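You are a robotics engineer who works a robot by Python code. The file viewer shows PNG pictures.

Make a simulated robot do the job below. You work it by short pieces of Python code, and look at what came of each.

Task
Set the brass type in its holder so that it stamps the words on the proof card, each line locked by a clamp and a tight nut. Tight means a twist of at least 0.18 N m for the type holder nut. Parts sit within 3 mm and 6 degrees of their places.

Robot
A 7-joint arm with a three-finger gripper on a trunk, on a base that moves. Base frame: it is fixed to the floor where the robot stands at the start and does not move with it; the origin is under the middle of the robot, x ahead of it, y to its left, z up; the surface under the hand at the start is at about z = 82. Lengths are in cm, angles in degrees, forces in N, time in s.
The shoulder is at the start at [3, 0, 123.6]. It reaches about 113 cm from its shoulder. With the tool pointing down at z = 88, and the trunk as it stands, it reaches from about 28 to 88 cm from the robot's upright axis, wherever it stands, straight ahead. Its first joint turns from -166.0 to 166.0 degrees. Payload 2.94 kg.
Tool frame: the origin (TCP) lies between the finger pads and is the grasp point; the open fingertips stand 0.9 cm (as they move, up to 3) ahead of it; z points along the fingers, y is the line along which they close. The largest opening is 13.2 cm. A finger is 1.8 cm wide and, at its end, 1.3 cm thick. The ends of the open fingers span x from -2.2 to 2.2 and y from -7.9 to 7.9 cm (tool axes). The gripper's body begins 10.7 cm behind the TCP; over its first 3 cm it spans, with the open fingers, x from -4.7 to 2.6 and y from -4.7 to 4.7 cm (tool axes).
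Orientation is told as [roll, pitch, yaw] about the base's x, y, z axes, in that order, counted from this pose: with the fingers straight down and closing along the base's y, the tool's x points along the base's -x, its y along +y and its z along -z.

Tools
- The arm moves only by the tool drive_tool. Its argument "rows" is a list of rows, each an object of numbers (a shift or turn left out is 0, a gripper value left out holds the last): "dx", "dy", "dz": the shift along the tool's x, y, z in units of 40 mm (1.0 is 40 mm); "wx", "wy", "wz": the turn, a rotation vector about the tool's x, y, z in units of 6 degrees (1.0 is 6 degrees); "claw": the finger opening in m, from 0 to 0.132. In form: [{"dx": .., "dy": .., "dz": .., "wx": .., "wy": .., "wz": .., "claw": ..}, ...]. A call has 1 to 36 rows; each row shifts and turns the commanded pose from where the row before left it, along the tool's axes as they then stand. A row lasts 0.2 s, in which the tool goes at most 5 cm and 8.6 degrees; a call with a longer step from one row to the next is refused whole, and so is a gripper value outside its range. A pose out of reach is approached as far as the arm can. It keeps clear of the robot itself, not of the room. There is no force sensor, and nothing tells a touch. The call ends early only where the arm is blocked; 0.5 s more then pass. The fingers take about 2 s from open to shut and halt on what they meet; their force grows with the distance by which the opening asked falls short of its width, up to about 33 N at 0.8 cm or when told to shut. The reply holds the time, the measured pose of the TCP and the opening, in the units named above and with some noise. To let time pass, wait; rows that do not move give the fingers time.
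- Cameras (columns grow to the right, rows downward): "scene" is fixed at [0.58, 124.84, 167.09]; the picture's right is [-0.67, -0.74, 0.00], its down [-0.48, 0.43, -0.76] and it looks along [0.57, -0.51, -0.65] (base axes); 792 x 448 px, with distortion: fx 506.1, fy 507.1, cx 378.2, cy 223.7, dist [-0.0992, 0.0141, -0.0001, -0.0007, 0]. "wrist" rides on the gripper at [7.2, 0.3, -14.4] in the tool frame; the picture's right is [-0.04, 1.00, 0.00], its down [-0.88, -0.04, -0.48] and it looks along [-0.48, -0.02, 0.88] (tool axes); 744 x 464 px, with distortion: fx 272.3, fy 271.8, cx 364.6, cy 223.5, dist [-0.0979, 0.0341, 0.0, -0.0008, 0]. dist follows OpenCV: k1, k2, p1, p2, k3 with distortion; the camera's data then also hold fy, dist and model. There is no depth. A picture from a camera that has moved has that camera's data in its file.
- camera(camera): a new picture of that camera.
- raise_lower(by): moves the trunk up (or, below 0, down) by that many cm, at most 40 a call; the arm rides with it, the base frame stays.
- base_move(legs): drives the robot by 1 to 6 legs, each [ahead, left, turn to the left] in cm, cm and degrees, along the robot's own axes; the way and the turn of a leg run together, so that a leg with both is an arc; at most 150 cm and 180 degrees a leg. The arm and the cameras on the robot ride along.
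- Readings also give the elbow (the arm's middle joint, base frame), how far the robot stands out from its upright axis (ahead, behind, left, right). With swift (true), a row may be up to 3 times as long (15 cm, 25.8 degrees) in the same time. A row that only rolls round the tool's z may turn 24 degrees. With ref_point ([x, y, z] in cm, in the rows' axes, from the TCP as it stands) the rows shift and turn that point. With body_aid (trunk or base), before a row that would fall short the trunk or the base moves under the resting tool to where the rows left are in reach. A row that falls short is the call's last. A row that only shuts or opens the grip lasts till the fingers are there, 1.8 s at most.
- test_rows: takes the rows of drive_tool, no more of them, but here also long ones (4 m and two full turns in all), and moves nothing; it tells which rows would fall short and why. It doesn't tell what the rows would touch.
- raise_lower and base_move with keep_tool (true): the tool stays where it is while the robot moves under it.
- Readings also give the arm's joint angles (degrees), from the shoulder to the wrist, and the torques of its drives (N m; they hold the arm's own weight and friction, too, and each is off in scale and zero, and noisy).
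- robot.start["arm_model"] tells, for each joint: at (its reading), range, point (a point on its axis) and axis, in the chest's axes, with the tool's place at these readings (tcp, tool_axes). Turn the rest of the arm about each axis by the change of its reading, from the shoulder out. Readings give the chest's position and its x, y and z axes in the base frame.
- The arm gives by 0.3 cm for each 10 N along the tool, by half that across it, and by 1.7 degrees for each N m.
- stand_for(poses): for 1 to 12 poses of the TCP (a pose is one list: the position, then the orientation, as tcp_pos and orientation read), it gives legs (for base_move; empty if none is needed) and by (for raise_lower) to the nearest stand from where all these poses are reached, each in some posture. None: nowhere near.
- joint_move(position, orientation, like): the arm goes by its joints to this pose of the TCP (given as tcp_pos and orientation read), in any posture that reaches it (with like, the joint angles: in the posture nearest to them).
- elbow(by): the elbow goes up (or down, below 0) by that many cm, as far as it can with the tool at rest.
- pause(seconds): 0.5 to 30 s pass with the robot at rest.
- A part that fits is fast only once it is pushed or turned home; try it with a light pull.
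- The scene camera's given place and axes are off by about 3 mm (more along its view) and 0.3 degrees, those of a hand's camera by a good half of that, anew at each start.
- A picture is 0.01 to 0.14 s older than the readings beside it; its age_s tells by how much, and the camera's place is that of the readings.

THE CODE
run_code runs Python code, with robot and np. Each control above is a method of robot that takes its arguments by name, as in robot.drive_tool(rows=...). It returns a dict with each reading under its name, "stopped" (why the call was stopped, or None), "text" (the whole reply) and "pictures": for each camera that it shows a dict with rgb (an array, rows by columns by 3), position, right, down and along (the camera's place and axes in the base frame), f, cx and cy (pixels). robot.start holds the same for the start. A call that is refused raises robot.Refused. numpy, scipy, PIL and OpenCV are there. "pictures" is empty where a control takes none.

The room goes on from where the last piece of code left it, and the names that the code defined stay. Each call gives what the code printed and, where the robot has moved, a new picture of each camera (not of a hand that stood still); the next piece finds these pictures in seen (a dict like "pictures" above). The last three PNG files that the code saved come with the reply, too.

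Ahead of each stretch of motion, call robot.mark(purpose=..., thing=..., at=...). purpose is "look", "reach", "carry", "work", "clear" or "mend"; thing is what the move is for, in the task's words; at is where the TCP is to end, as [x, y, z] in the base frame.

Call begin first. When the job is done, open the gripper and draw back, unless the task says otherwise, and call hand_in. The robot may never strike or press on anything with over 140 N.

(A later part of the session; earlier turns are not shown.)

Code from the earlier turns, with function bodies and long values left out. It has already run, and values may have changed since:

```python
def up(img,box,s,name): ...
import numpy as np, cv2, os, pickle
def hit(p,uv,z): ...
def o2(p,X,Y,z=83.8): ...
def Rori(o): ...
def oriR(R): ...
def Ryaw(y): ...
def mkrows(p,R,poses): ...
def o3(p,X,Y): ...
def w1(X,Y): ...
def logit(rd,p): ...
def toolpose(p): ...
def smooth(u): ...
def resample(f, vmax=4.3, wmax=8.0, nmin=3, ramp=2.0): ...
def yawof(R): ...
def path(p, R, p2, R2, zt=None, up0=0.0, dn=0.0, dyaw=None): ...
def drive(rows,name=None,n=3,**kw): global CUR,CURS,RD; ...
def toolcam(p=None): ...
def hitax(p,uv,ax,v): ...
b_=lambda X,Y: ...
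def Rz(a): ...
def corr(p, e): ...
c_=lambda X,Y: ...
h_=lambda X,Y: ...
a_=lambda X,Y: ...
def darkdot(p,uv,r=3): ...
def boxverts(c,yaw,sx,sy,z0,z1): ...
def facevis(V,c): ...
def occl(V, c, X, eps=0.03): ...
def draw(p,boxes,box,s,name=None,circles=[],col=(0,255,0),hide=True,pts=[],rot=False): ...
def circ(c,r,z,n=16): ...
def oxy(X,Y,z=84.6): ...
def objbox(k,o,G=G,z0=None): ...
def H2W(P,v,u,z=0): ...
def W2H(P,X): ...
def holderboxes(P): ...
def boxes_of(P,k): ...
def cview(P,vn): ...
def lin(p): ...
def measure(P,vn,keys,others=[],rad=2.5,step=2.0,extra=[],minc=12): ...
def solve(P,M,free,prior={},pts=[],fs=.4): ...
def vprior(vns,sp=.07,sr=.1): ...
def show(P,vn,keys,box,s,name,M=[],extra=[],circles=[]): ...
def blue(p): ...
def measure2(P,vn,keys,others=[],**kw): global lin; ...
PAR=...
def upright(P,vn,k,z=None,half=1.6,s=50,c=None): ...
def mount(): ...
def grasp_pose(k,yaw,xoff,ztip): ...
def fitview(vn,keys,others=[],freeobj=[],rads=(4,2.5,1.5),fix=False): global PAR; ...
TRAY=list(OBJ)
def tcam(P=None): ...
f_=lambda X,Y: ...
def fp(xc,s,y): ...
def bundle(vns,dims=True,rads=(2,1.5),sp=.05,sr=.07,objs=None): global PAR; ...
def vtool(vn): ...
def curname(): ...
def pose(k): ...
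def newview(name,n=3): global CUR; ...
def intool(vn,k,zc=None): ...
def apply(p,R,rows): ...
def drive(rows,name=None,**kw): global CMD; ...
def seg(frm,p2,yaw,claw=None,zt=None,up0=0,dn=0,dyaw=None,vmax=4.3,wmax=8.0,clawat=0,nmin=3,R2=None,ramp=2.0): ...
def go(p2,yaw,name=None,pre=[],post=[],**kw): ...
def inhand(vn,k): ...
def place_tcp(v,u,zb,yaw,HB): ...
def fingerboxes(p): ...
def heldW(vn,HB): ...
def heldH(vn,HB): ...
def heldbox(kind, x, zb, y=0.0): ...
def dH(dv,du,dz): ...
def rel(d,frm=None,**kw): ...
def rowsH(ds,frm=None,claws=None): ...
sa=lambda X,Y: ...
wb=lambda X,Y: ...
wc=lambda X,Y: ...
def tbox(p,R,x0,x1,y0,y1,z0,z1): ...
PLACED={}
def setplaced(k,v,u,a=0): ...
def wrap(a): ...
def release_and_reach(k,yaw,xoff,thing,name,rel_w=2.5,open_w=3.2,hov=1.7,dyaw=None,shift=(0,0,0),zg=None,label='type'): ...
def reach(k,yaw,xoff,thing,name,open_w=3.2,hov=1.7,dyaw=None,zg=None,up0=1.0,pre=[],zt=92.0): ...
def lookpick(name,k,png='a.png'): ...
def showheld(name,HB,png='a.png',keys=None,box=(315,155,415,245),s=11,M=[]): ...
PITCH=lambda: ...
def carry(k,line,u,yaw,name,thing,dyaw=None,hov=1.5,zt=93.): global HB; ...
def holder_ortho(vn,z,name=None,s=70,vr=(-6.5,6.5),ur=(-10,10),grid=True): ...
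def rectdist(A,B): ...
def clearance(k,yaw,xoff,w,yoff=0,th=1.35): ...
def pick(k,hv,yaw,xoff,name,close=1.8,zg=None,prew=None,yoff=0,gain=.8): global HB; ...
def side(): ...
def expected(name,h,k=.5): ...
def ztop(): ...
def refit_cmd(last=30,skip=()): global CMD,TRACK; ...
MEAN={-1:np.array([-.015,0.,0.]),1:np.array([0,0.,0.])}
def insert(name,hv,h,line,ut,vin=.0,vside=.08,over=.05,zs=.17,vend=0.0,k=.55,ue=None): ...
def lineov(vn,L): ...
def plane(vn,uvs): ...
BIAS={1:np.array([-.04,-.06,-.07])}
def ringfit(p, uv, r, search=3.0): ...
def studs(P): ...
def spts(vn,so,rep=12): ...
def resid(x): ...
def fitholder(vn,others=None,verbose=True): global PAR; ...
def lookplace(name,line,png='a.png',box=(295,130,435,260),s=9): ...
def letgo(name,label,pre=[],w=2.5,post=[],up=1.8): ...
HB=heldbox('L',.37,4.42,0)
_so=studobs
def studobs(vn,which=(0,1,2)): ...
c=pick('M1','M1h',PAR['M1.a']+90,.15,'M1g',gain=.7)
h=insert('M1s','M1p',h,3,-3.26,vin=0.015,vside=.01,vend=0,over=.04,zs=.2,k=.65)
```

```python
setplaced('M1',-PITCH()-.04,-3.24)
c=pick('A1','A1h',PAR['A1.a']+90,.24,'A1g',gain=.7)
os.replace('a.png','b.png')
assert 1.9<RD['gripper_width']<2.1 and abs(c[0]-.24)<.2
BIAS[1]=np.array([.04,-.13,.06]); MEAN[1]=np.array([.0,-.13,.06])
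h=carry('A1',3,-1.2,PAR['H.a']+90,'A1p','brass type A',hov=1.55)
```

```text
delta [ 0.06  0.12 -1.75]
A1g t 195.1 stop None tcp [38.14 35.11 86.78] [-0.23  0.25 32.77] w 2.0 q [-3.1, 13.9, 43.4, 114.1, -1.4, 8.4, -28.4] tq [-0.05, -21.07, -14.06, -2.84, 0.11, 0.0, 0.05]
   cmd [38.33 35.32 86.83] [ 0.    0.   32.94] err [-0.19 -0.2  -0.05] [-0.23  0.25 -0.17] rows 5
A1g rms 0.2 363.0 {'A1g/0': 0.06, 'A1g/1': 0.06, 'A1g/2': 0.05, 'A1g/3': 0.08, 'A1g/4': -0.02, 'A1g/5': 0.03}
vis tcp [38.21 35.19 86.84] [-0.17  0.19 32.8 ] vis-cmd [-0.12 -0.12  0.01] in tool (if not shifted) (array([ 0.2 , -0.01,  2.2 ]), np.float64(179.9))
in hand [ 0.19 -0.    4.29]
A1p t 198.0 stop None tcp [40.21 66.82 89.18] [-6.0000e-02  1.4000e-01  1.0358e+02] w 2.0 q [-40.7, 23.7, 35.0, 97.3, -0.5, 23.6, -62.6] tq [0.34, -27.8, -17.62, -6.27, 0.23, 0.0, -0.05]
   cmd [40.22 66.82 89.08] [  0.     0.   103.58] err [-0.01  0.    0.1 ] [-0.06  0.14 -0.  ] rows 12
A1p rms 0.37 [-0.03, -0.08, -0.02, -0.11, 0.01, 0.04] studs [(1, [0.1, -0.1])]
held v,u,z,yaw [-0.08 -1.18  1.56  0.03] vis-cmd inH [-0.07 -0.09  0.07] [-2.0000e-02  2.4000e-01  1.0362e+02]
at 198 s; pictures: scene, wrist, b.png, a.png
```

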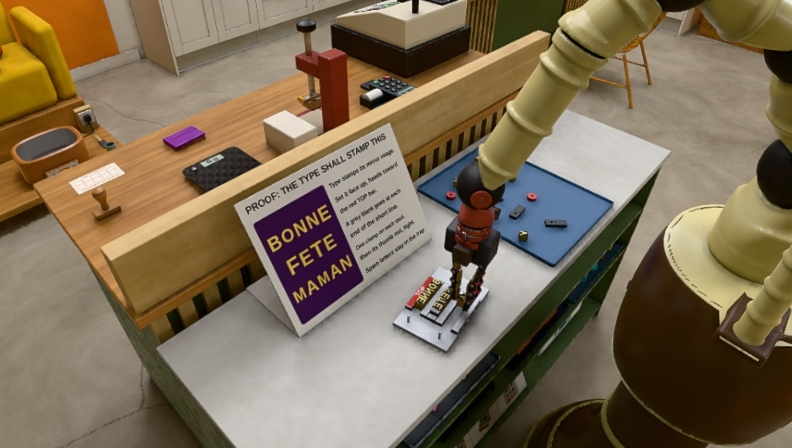

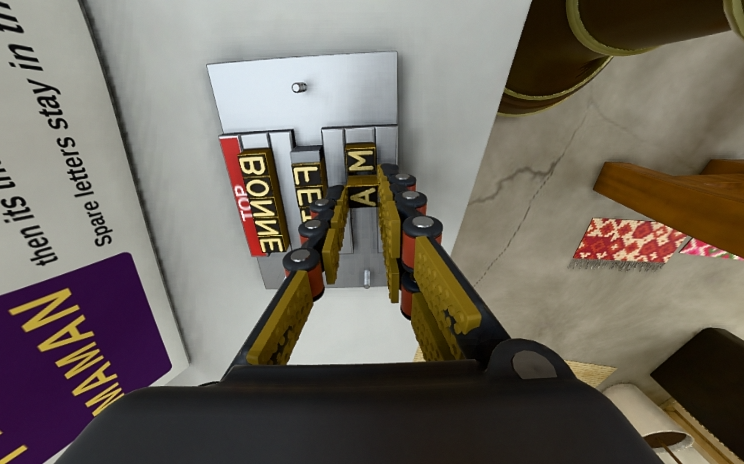

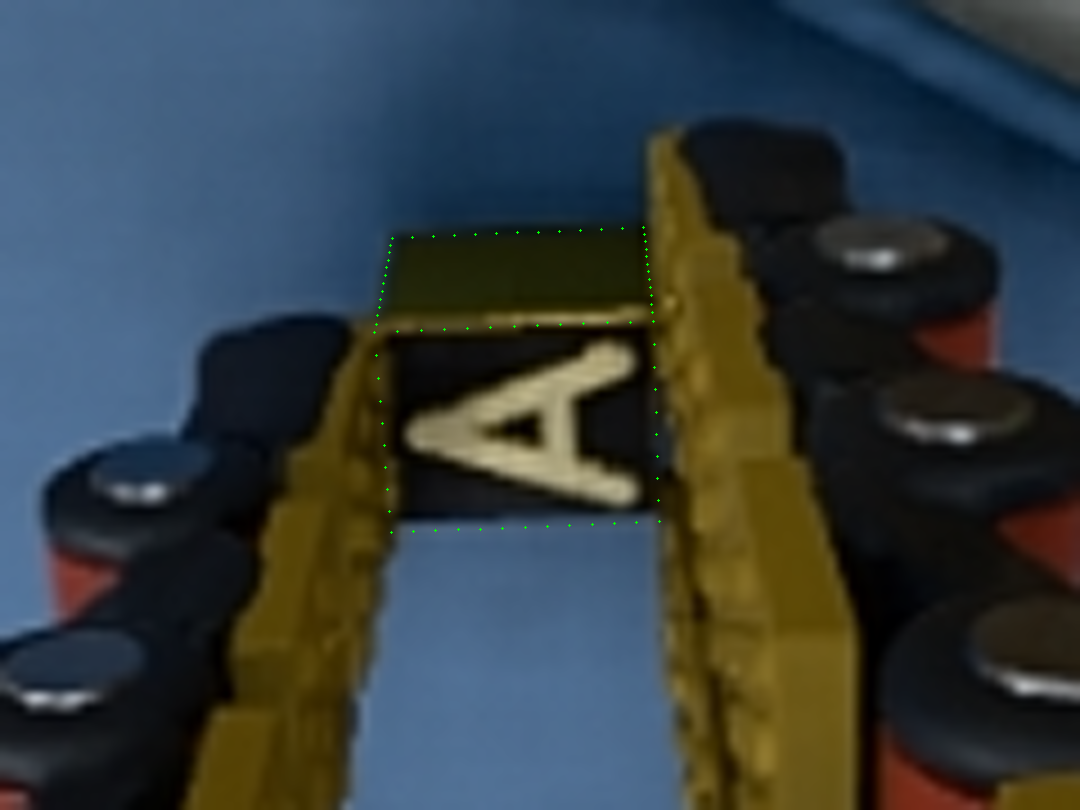

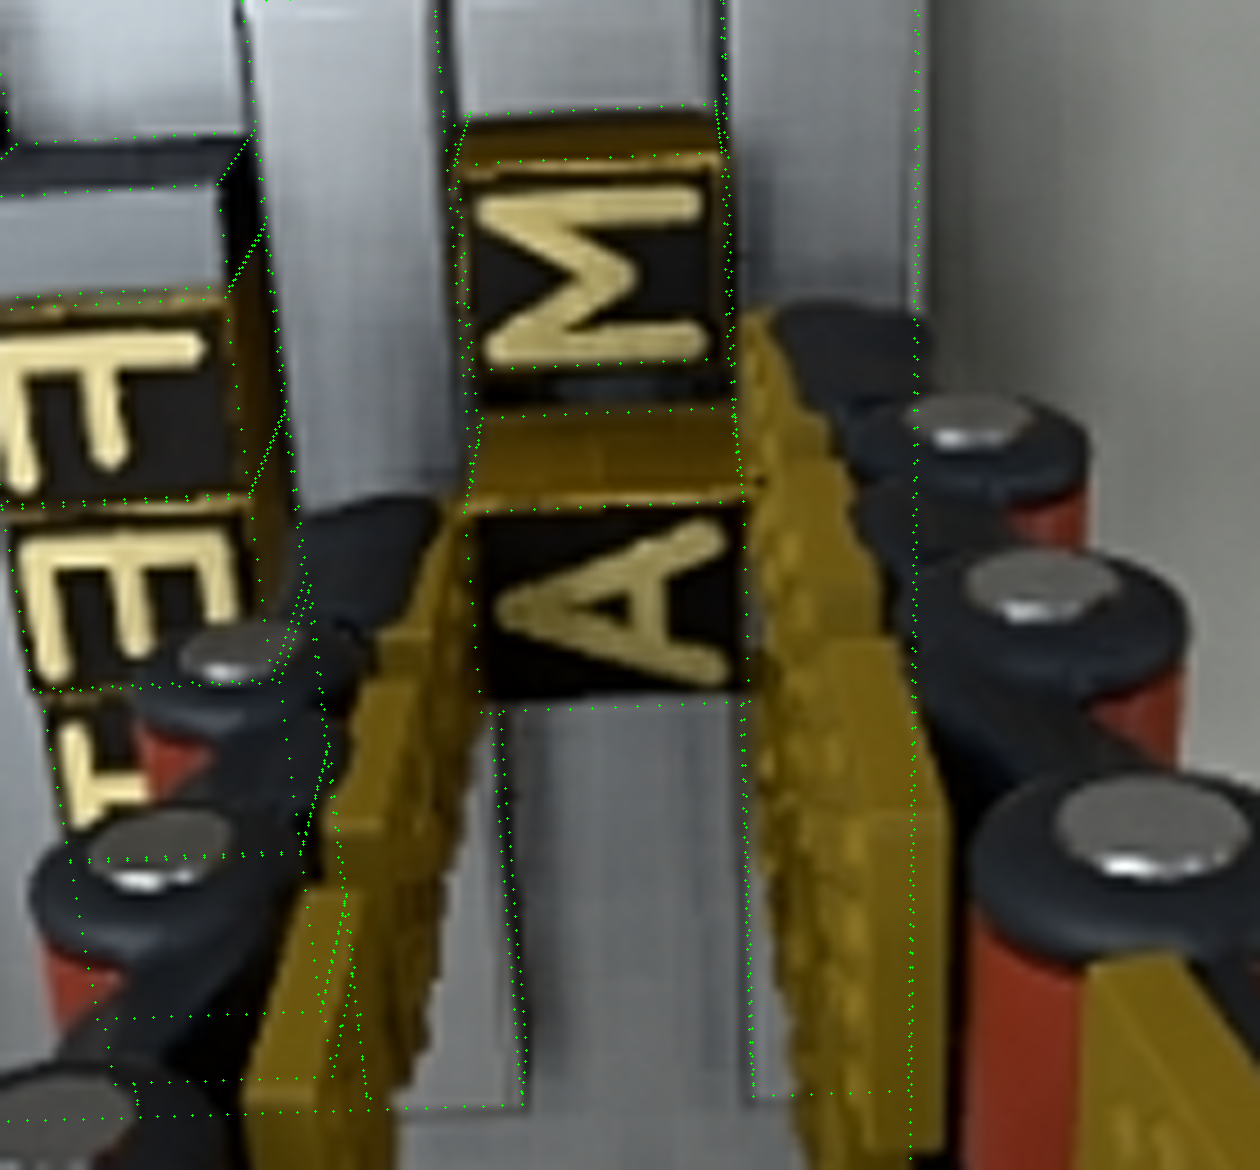

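```python
print(h, HB if 'HB' in globals() else None)
h=insert('A1s','A1p',h,3,-1.64,vin=0.01,vside=.11,vend=-.02,over=.04,zs=.2)
print(h)
```

```text
[-0.08411481 -1.18        1.56        0.03      ] [[-0.59651725 -0.99002658  4.2909532 ]
 [-0.59651725  0.99002658  4.2909532 ]
 [ 0.9771486   0.99002658  4.2909532 ]
 [ 0.9771486  -0.99002658  4.2909532 ]
 [-0.59651725 -0.99002658  2.19504071]
 [-0.59651725  0.99002658  2.19504071]
 [ 0.9771486   0.99002658  2.19504071]
 [ 0.9771486  -0.99002658  2.19504071]]
expected now [-0.05 -1.2   1.56]
A1s t 199.7 stop None tcp [40.34 66.3  87.66] [-1.2000e-01  5.0000e-02  1.0367e+02] w 2.0 q [-40.2, 25.0, 35.8, 96.7, -0.3, 22.1, -63.3] tq [1.63, -26.72, -16.95, -5.58, -0.08, 0.33, 0.02]
   cmd [40.4  66.36 87.72] [  0.     0.   103.58] err [-0.07 -0.06 -0.06] [-0.12  0.05  0.09] rows 8
A1s rms 0.37 [-0.01, 0.01, 0.03, -0.09, 0.0, 0.01] studs [(1, [0.0, -0.2])]
held v,u,z,yaw [-0.02 -1.61  0.09  0.1 ] vis-cmd inH [-0.09 -0.05 -0.04] [-1.0000e-01  1.4000e-01  1.0368e+02]
[-0.02411481 -1.61        0.09        0.1       ]
at 200 s; pictures: scene, wrist, a.png
```

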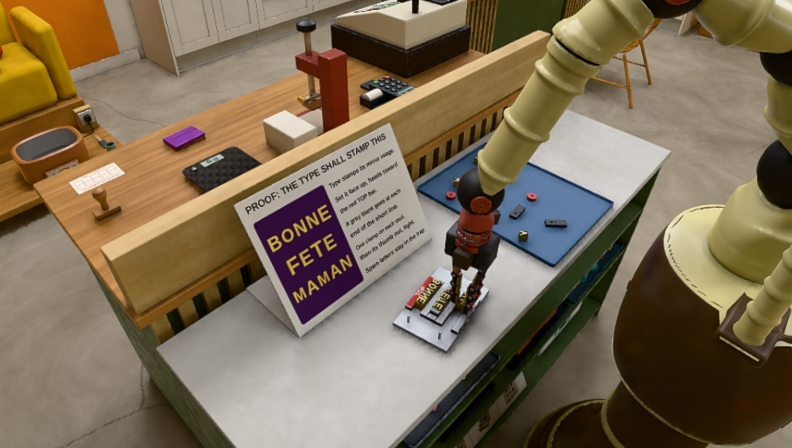

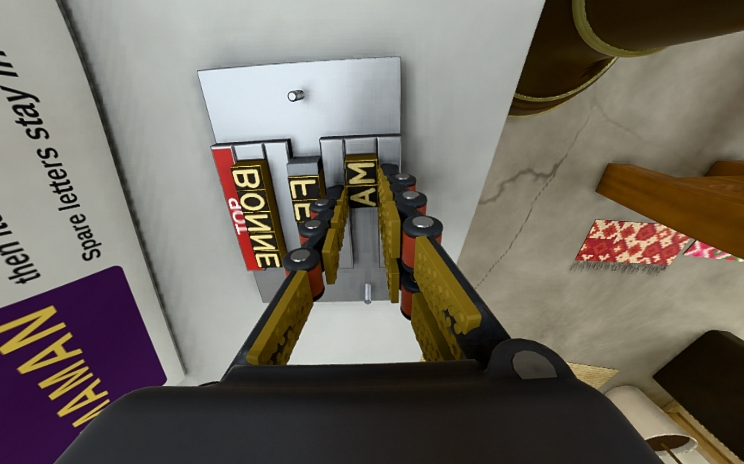

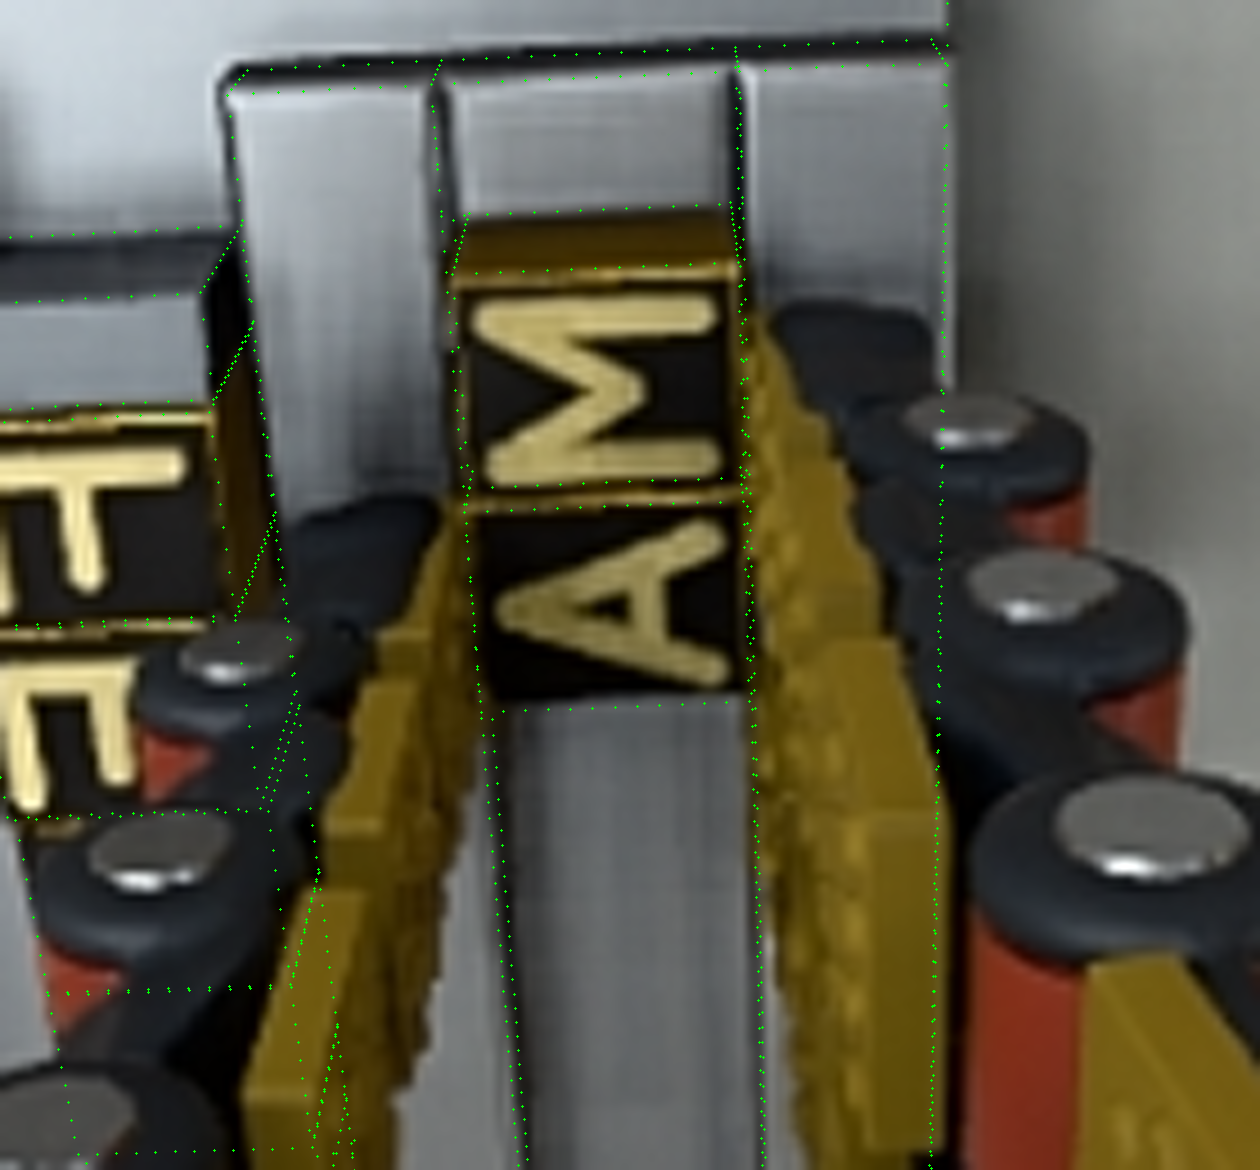

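```python
import inspect
print(TRAY,PLACED)
for k in ['M2','A2','N3']:
    print(k,pose(k),PAR[k+'.a'])
print(clearance('M2',wrap(PAR['M2.a']+90),0.22,2.9))
print(MEAN,BIAS)
```

```text
['A2', 'N3', 'L', 'P', 'R', 'M2', 'c1', 'c2', 'c3'] {'b1*': 1, 'E3*': 1, 'T*': 1, 'E2*': 1, 'F*': 1, 'b2*': 1, 'B*': 1, 'O*': 1, 'N2*': 1, 'N1*': 1, 'E1*': 1, 'M1*': 1}
M2 [70.24, 33.78, 216.04] 216.0375086212931
A2 [44.81, 38.18, 226.07] 226.07039926513391
N3 [54.71, 40.24, 88.38] 88.38187013525291
[(np.float64(9.89), 'single', 'R'), (np.float64(10.78), 'single', 'P')]
{-1: array([ 0.02,  0.08, -0.02]), 1: array([ 0.  , -0.13,  0.06])} {1: array([ 0.04, -0.13,  0.06]), -1: array([0.01, 0.02, 0.  ])}
at 200 s; pictures: none, as the robot has not moved
```

```python
setplaced('A1',-PITCH(),-1.63)
letgo('A1r','brass type A',pre=rowsH([(0.01,0.0,-0.09)]),w=2.4)
yw=wrap(PAR['M2.a']+90)
reach('M2',yw,0.22,'brass type M','M2h',open_w=2.9)
lookpick('M2h','M2')
```

```text
A1rd t 200.3 stop None tcp [40.33 66.25 87.62] [-4.0000e-02 -9.0000e-02  1.0364e+02] w 2.0 q [-39.9, 25.0, 35.8, 96.8, 0.3, 22.1, -64.0] tq [1.63, -25.73, -15.88, -5.21, -0.33, 0.33, 0.01]
   cmd [40.41 66.37 87.63] [  0.     0.   103.58] err [-0.08 -0.11 -0.01] [-0.04 -0.09  0.05] rows 1
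A1r t 202.4 stop None tcp [40.51 66.17 89.46] [-8.0000e-02  9.0000e-02  1.0376e+02] w 2.39 q [-39.9, 23.3, 35.1, 97.6, 0.1, 23.8, -63.9] tq [0.2, -27.36, -17.63, -6.39, 0.17, 0.13, 0.0]
   cmd [40.41 66.37 89.43] [  0.     0.   103.58] err [ 0.1  -0.2   0.03] [-0.08  0.09  0.18] rows 5
A1r rms 0.37 [-0.06, 0.0, -0.03, -0.08, 0.04, -0.04] studs [(1, [-0.0, 0.0])]
M2h t 207.5 stop None tcp [70.29 33.49 88.6 ] [ -0.09   0.17 -54.24] w 2.87 q [-0.1, 44.6, 24.2, 69.6, 0.0, 41.4, 54.3] tq [-0.11, -36.21, -21.55, -9.99, 0.13, -0.06, -0.01]
   cmd [70.37 33.6  88.58] [  0.     0.   -53.96] err [-0.08 -0.11  0.02] [-0.09  0.17 -0.28] rows 23
M2h rms 0.29 407.0 {'M2h/0': 0.03, 'M2h/1': -0.06, 'M2h/2': -0.04, 'M2h/3': -0.04, 'M2h/4': -0.08, 'M2h/5': 0.05}
M2h rms 0.33 41.0 {'M2.x': 70.23, 'M2.y': 33.78, 'M2.a': 216.53}
vis tcp [70.35 33.42 88.57] [-5.000e-02  9.000e-02 -5.419e+01] vis-cmd [-0.02 -0.18 -0.01] in tool (array([0.35, 0.12, 3.93]), np.float64(179.3))
at 208 s; pictures: scene, wrist, a.png
```

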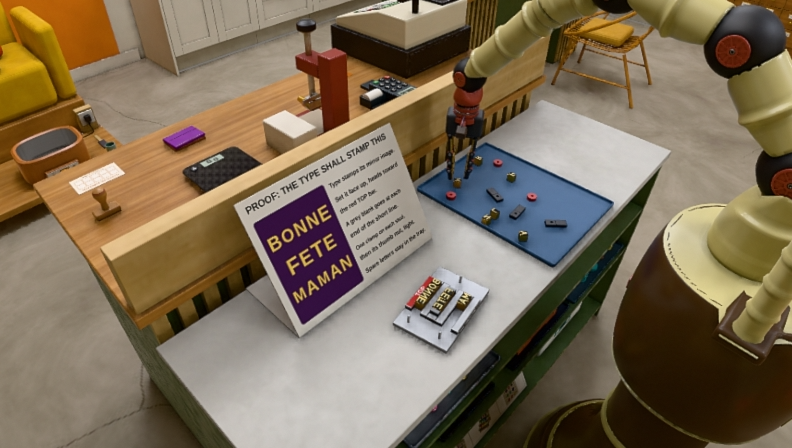

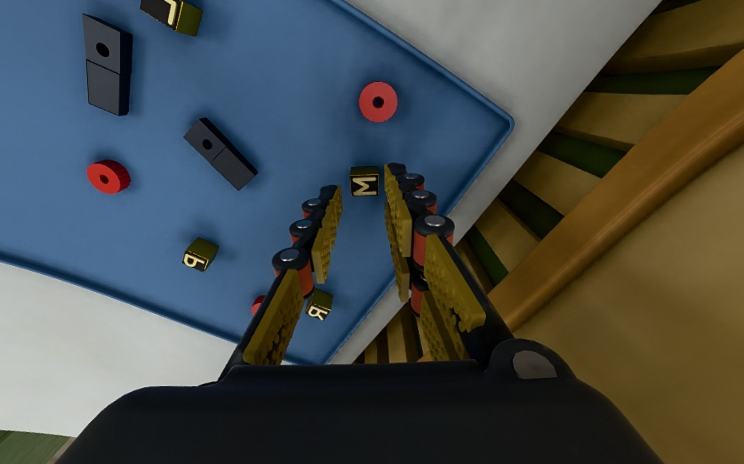

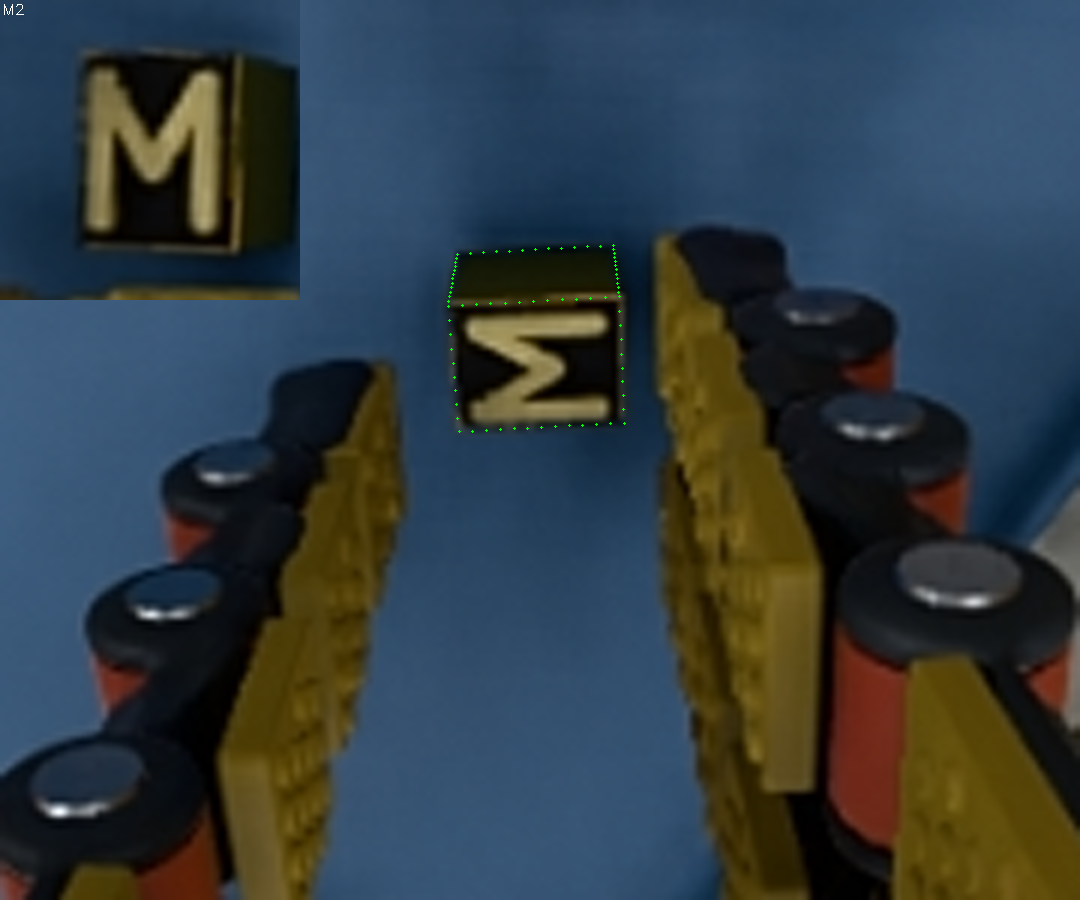

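```python
yw=wrap(PAR['M2.a']+90)
pick('M2','M2h',yw,0.22,'M2g',close=1.8,gain=.7)
print(HB[0],HB[2])
```

```text
delta [ 0.01  0.13 -1.69]
M2g t 209.5 stop None tcp [70.38 33.36 86.97] [-3.100e-01 -4.000e-02 -5.375e+01] w 1.99 q [-0.2, 46.2, 24.4, 68.6, -0.2, 40.6, 54.0] tq [0.16, -37.05, -21.63, -9.8, 0.19, 0.04, 0.01]
   cmd [70.38 33.73 86.89] [  0.     0.   -53.47] err [ 0.   -0.37  0.08] [-0.31 -0.04 -0.28] rows 5
M2g rms 0.3 424.0 {'M2g/0': 0.01, 'M2g/1': 0.06, 'M2g/2': -0.09, 'M2g/3': 0.12, 'M2g/4': -0.05, 'M2g/5': 0.09}
vis tcp [70.41 33.46 86.87] [-2.000e-01  3.000e-02 -5.366e+01] vis-cmd [ 0.03 -0.27 -0.02] in tool (if not shifted) (array([0.36, 0.06, 2.22]), np.float64(179.8))
in hand [0.36 0.07 4.32]
[-0.42443174 -0.99002658  4.3174991 ] [1.1492341  0.99002658 4.3174991 ]
at 210 s; pictures: scene, wrist, a.png
```

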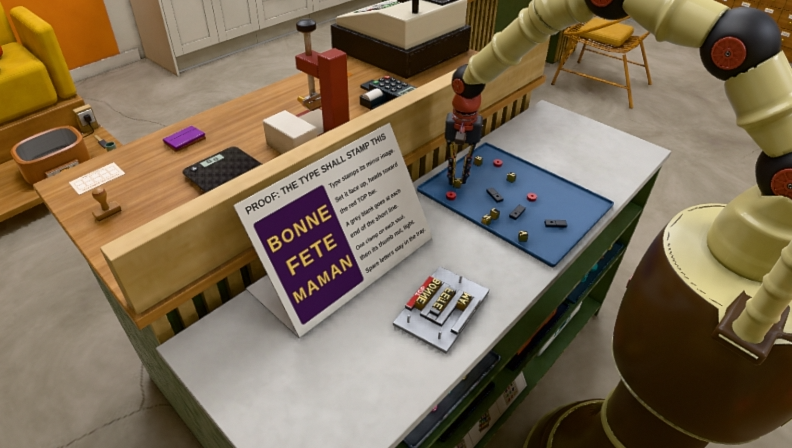

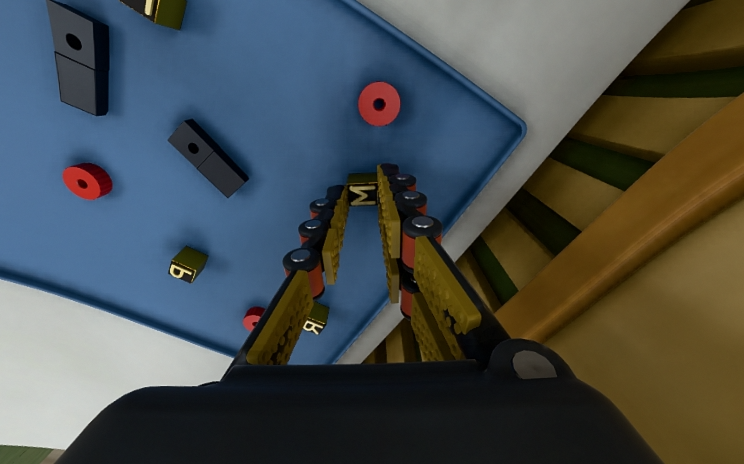

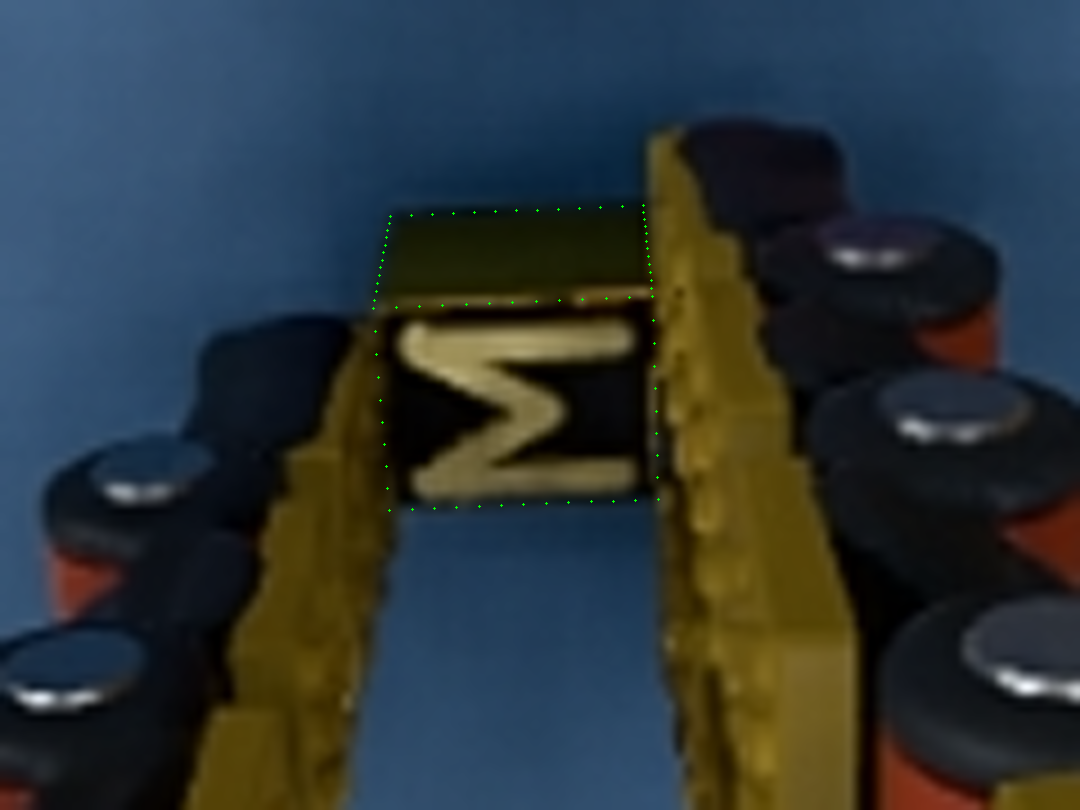

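```python
h=carry('M2',3,-0.04+0.45,PAR['H.a']+90,'M2p','brass type M',hov=1.55)
print(h)
```

```text
M2p t 215.1 stop None tcp [39.98 68.6  89.12] [-3.0000e-02  1.0000e-02  1.0322e+02] w 1.99 q [-42.3, 23.9, 36.2, 94.7, -0.1, 25.0, -60.9] tq [-0.16, -27.59, -18.37, -6.84, 0.11, 0.16, 0.03]
   cmd [39.8  68.55 89.11] [  0.     0.   103.58] err [0.18 0.05 0.01] [-0.03  0.01 -0.36] rows 23
M2p rms 0.34 [-0.03, -0.01, -0.04, -0.11, 0.02, 0.0] studs [(1, [-0.2, -0.2])]
held v,u,z,yaw [ 0.13  0.51  1.45 -0.36] vis-cmd inH [ 0.14 -0.02 -0.04] [1.0000e-02 1.1000e-01 1.0322e+02]
[ 0.12588519  0.51        1.45       -0.36      ]
at 215 s; pictures: scene, wrist, a.png
```

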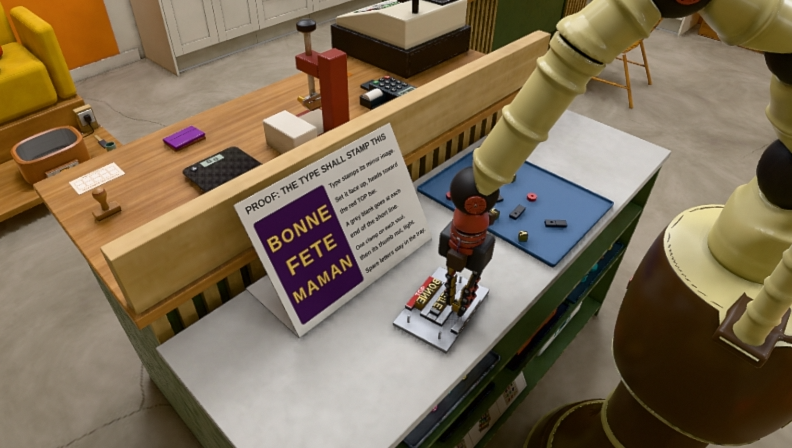

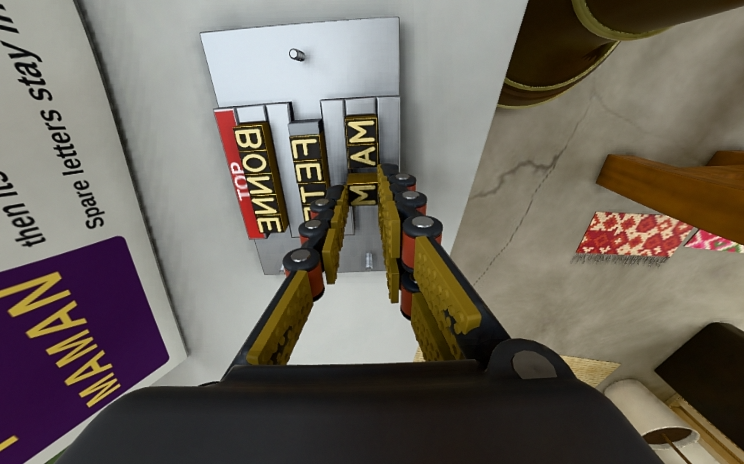

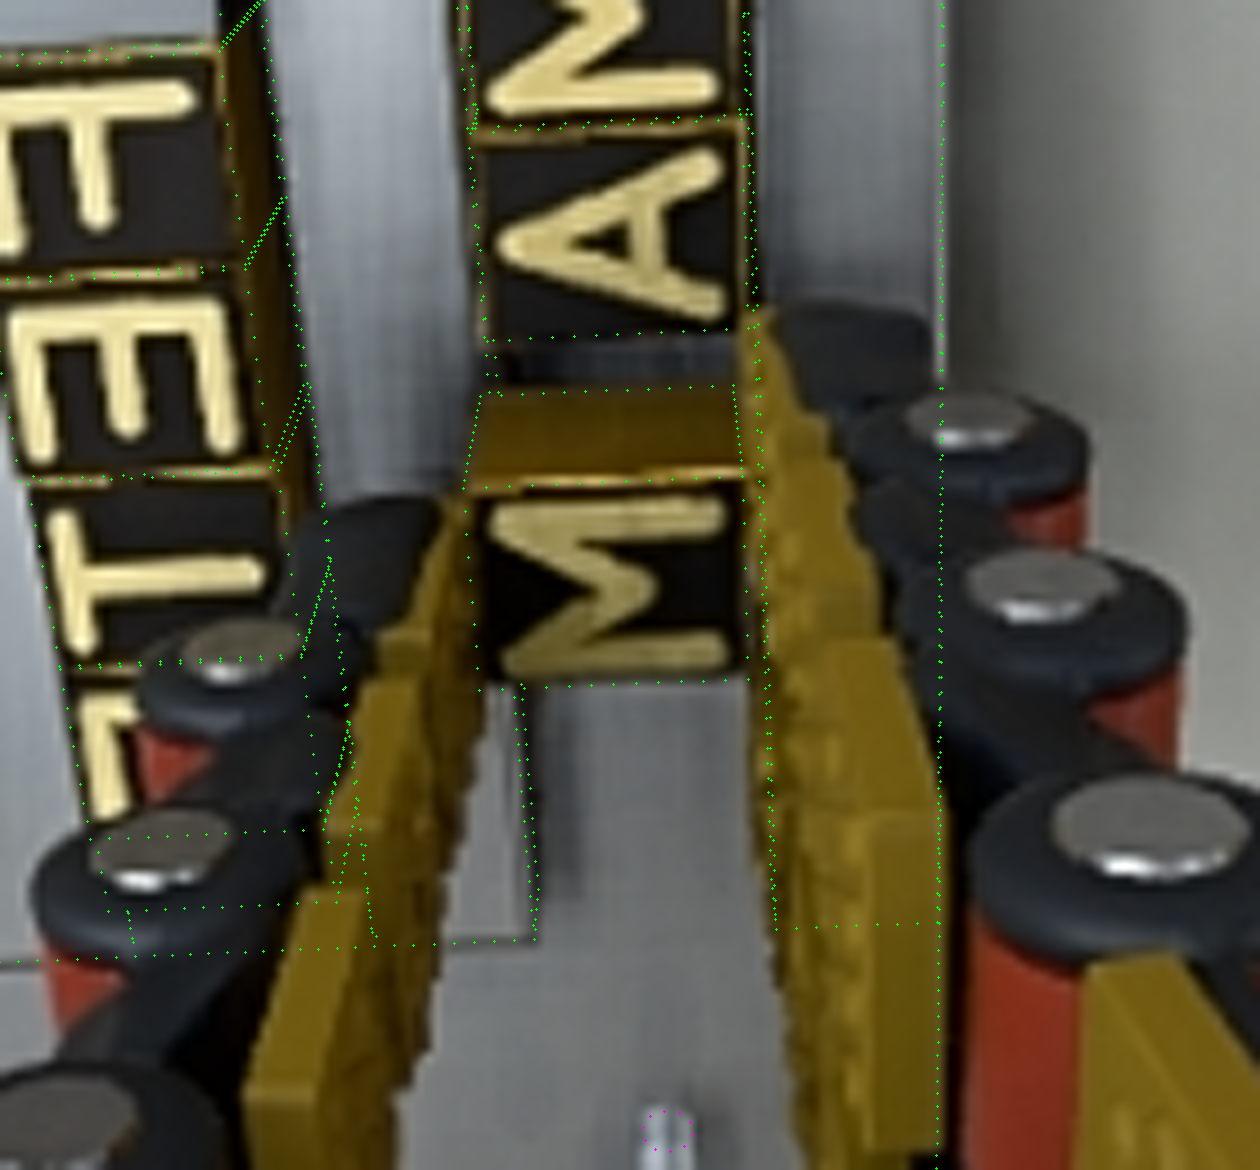

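```python
h=insert('M2s','M2p',h,3,-0.04,vin=0.01,vside=.11,vend=-.02,over=.04,zs=.2)
print(h)
```

```text
expected now [0.06 0.46 1.49]
M2s t 217.0 stop None tcp [39.93 68.   87.85] [-1.0000e-01 -8.0000e-02  1.0332e+02] w 1.99 q [-41.8, 24.5, 37.0, 94.7, 0.0, 23.2, -61.5] tq [1.12, -26.52, -16.97, -5.24, 0.11, 0.72, -0.02]
   cmd [39.89 68.01 87.81] [  0.     0.   103.58] err [ 0.04 -0.01  0.04] [-0.1  -0.08 -0.26] rows 8
M2s rms 0.37 [0.01, -0.01, -0.05, -0.11, -0.01, -0.02] studs [(1, [-0.4, -0.3])]
held v,u,z,yaw [-0.   -0.05  0.17 -0.28] vis-cmd inH [ 0.04 -0.06 -0.02] [-8.000e-02  2.000e-02  1.033e+02]
[-0.00411481 -0.05        0.17       -0.28      ]
at 217 s; pictures: scene, wrist, a.png
```

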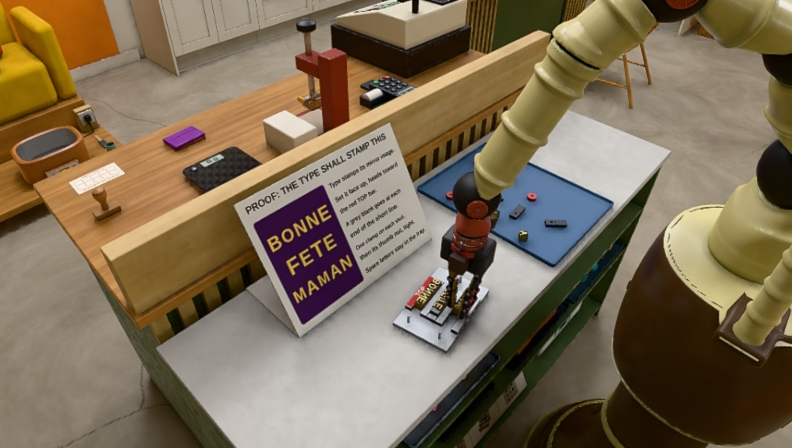

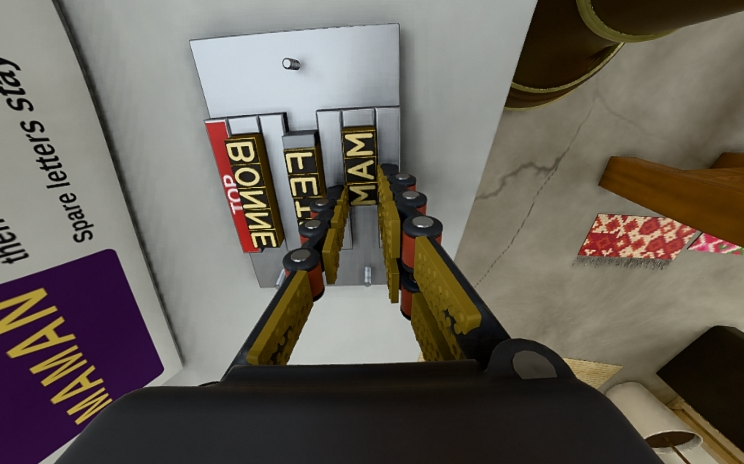

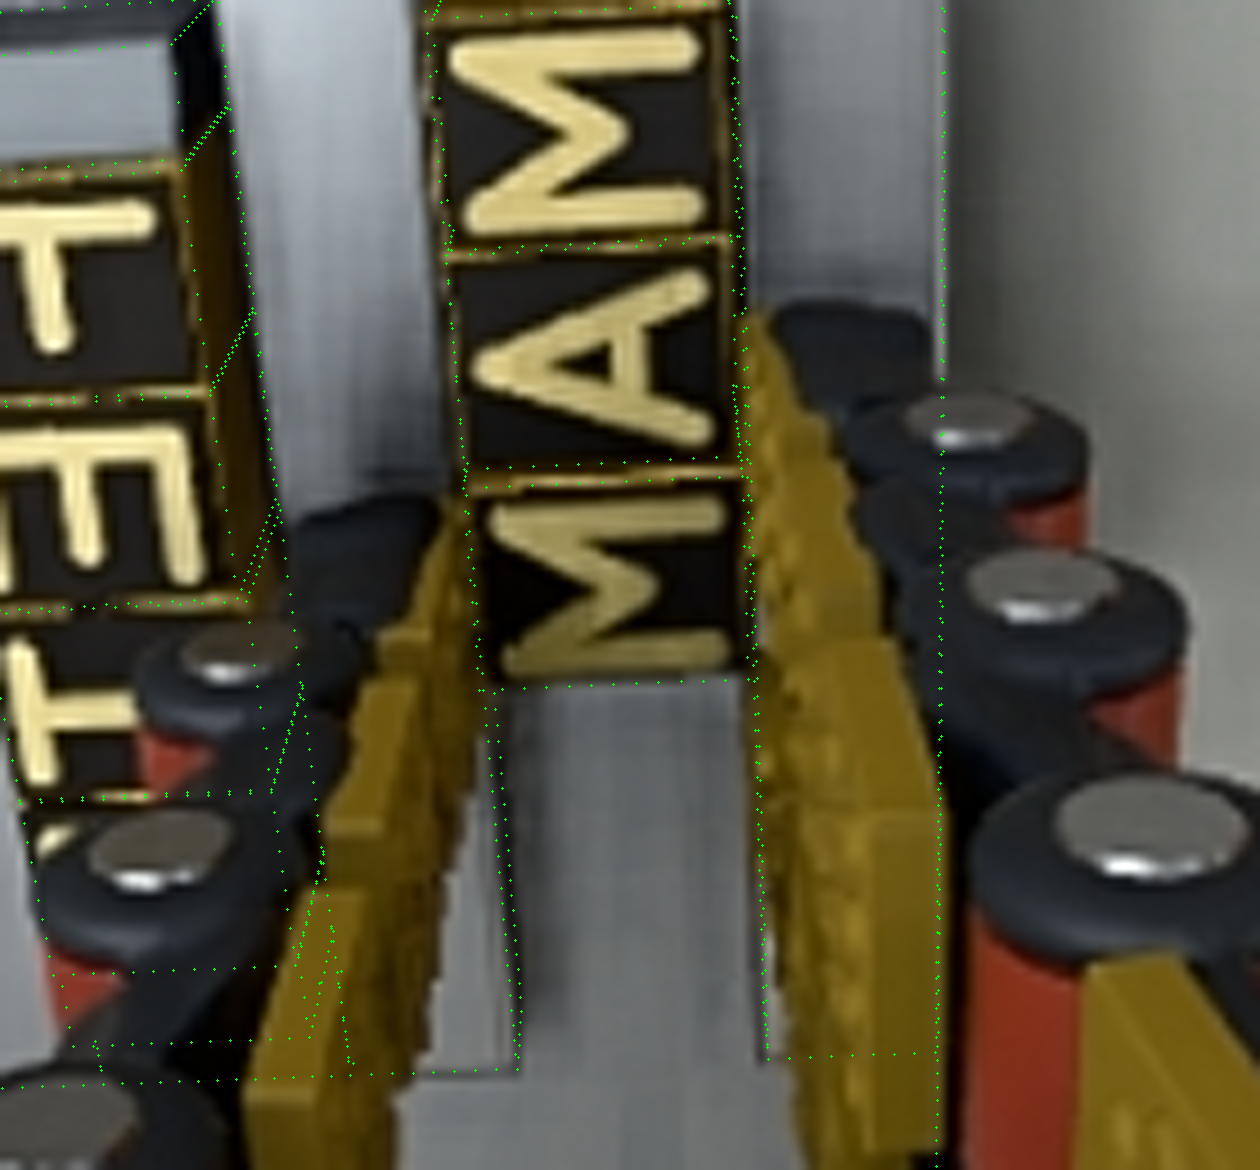

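```python
setplaced('M2',-PITCH(),-0.04)
letgo('M2r','brass type M',pre=rowsH([(0.0,0.0,-0.16)]),w=2.4)
yw=wrap(PAR['A2.a']+90)
print(clearance('A2',yw,0.2,2.9))
reach('A2',yw,0.2,'brass type A','A2h',open_w=2.9)
lookpick('A2h','A2')
```

```text
M2rd t 217.5 stop None tcp [39.91 67.94 87.79] [-1.1000e-01 -8.0000e-02  1.0324e+02] w 1.99 q [-41.8, 24.7, 37.0, 94.6, 0.1, 23.2, -61.6] tq [0.58, -26.15, -16.31, -4.93, -0.11, 0.69, 0.01]
   cmd [39.89 68.01 87.65] [  0.     0.   103.58] err [ 0.02 -0.07  0.14] [-0.11 -0.08 -0.34] rows 1
M2r t 219.7 stop None tcp [39.83 67.86 89.48] [-6.0000e-02 -1.0000e-02  1.0324e+02] w 2.37 q [-41.9, 22.9, 36.4, 95.6, 0.1, 24.8, -61.5] tq [0.51, -27.62, -17.74, -6.46, 0.17, 0.0, -0.04]
   cmd [39.89 68.01 89.45] [  0.     0.   103.58] err [-0.05 -0.15  0.03] [-0.06 -0.01 -0.35] rows 5
M2r rms 0.36 [0.0, 0.07, -0.06, -0.05, 0.0, 0.02] studs [(1, [-0.2, -0.2])]
[(np.float64(5.38), 'pair', 'L'), (np.float64(5.39), 'pair', 'N3')]
A2h t 224.3 stop None tcp [44.69 37.93 88.78] [-2.000e-02 -1.000e-01 -4.408e+01] w 2.88 q [-6.0, 15.9, 41.6, 105.3, 0.1, 16.9, 50.0] tq [-0.06, -23.88, -16.04, -4.7, 0.17, -0.04, 0.0]
   cmd [44.96 38.04 88.58] [  0.     0.   -43.93] err [-0.27 -0.12  0.2 ] [-0.02 -0.1  -0.15] rows 21
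A2h rms 0.28 166.0 {'A2h/0': -0.01, 'A2h/1': 0.02, 'A2h/2': -0.09, 'A2h/3': 0.06, 'A2h/4': 0.03, 'A2h/5': -0.02}
A2h rms 0.14 34.0 {'A2.x': 44.76, 'A2.y': 38.2, 'A2.a': 225.87}
vis tcp [44.67 37.96 88.68] [ 0.00e+00 -3.00e-02 -4.41e+01] vis-cmd [-0.29 -0.08  0.1 ] in tool (array([0.1 , 0.23, 4.04]), np.float64(-180.0))
at 224 s; pictures: scene, wrist, a.png
```

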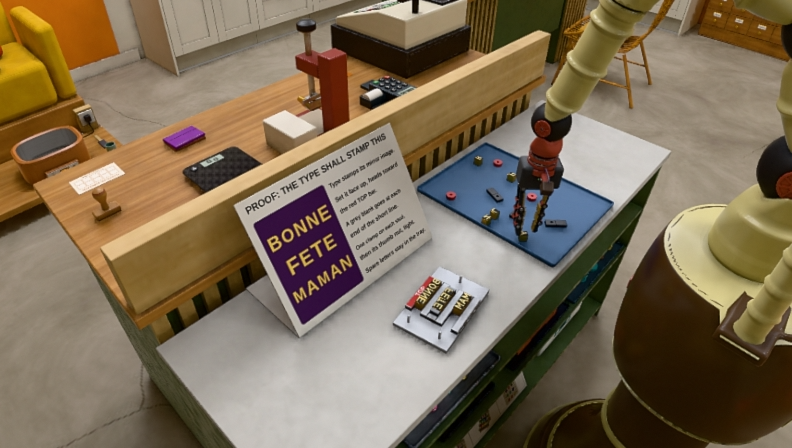

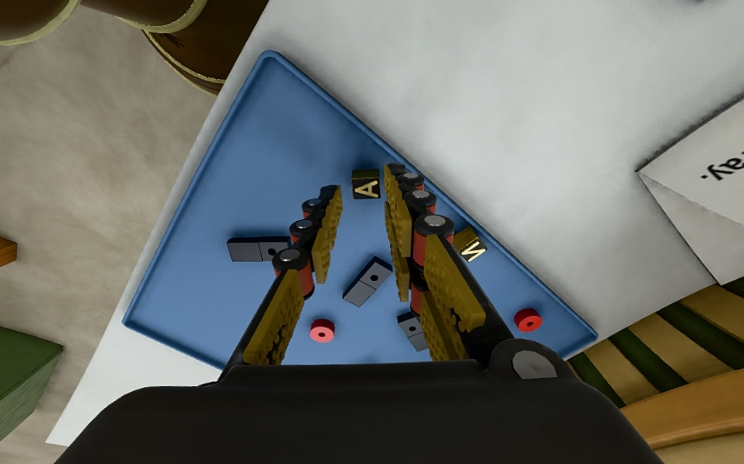

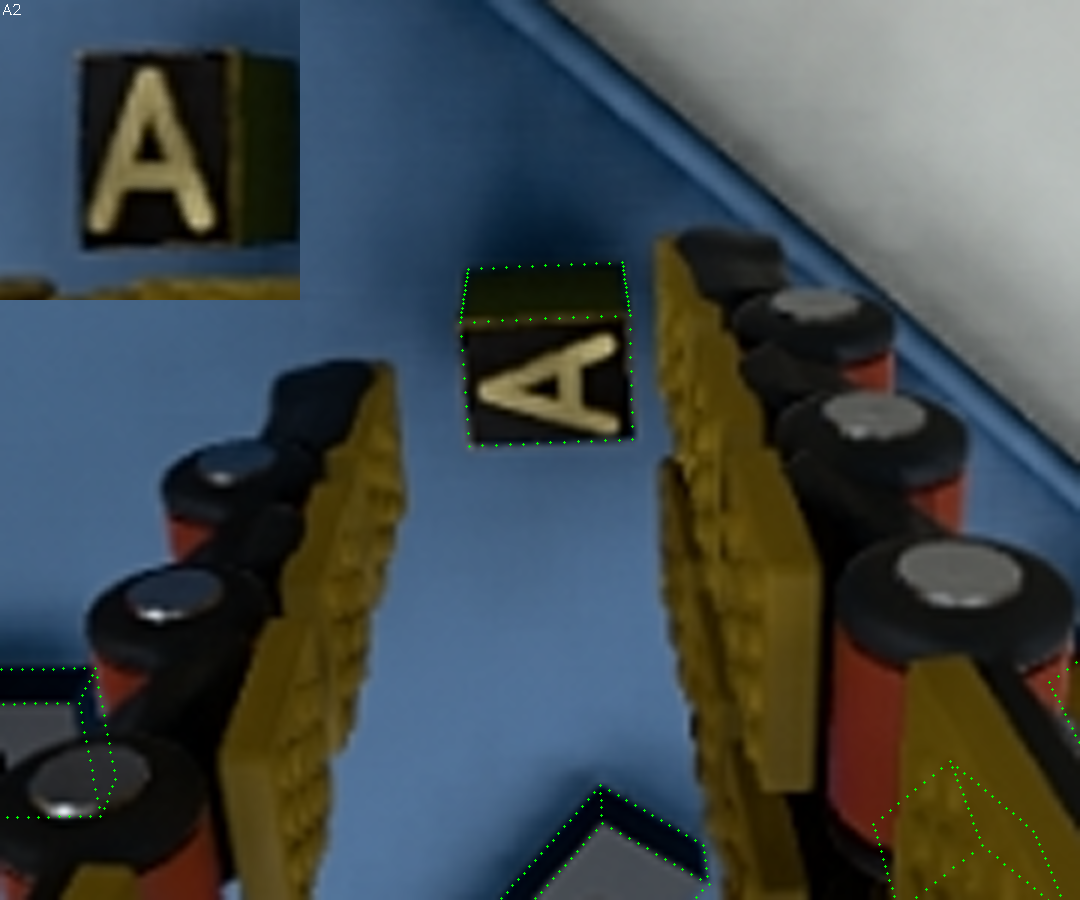

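```python
print([k for k in PAR if not '/' in k and not k.endswith(('.x','.y','.a'))])
pa=cview(PAR,'A2h'); pm=cview(PAR,'M2h'); pg=cview(PAR,'M2g')
up(pa['rgb'],(560,300,620,360),14,'a.png')
up(pm['rgb'],(470,90,530,150),14,'b.png')
for z in [82.55,83.0,83.5,84]:
    print(z,hit(pa,(597,336),z),hit(pm,(513,122),z),hit(pg,(526,128),z), hit(pa,(380,147),z))
```

```text
['zt', 'lh', 'lw', 'lz', 'bw', 'bz', 'cl', 'cw', 'cz', 'zp', 'pl', 'pw', 'pt', 'wl', 'ww', 'chw', 'wh', 'st', 'su', 'sh', 'm0', 'm1', 'm2', 'm3', 'm4', 'm5', 'rms', 'n', 'tipz', 'padw', 'sv0', 'su0', 'sv1', 'su1', 'sv2', 'su2']
82.55 [[77.99886611 43.11513386 82.55      ]] [[76.95666591 43.20915486 82.55      ]] [[77.06434846 43.22016918 82.55      ]] [[43.83385478 40.70951546 82.55      ]]
83.0 [[77.15664098 43.11914564 83.        ]] [[76.72774967 43.12629995 83.        ]] [[76.8122041  43.13019081 83.        ]] [[43.74787312 40.76677566 83.        ]]
83.5 [[76.22083527 43.12360317 83.5       ]] [[76.47339831 43.03423894 83.5       ]] [[76.5320437  43.03021484 83.5       ]] [[43.65233794 40.83039811 83.5       ]]
84 [[75.28502957 43.12806069 84.        ]] [[76.21904694 42.94217793 84.        ]] [[76.2518833  42.93023887 84.        ]] [[43.55680275 40.89402056 84.        ]]
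at 224 s; pictures: a.png, b.png
```

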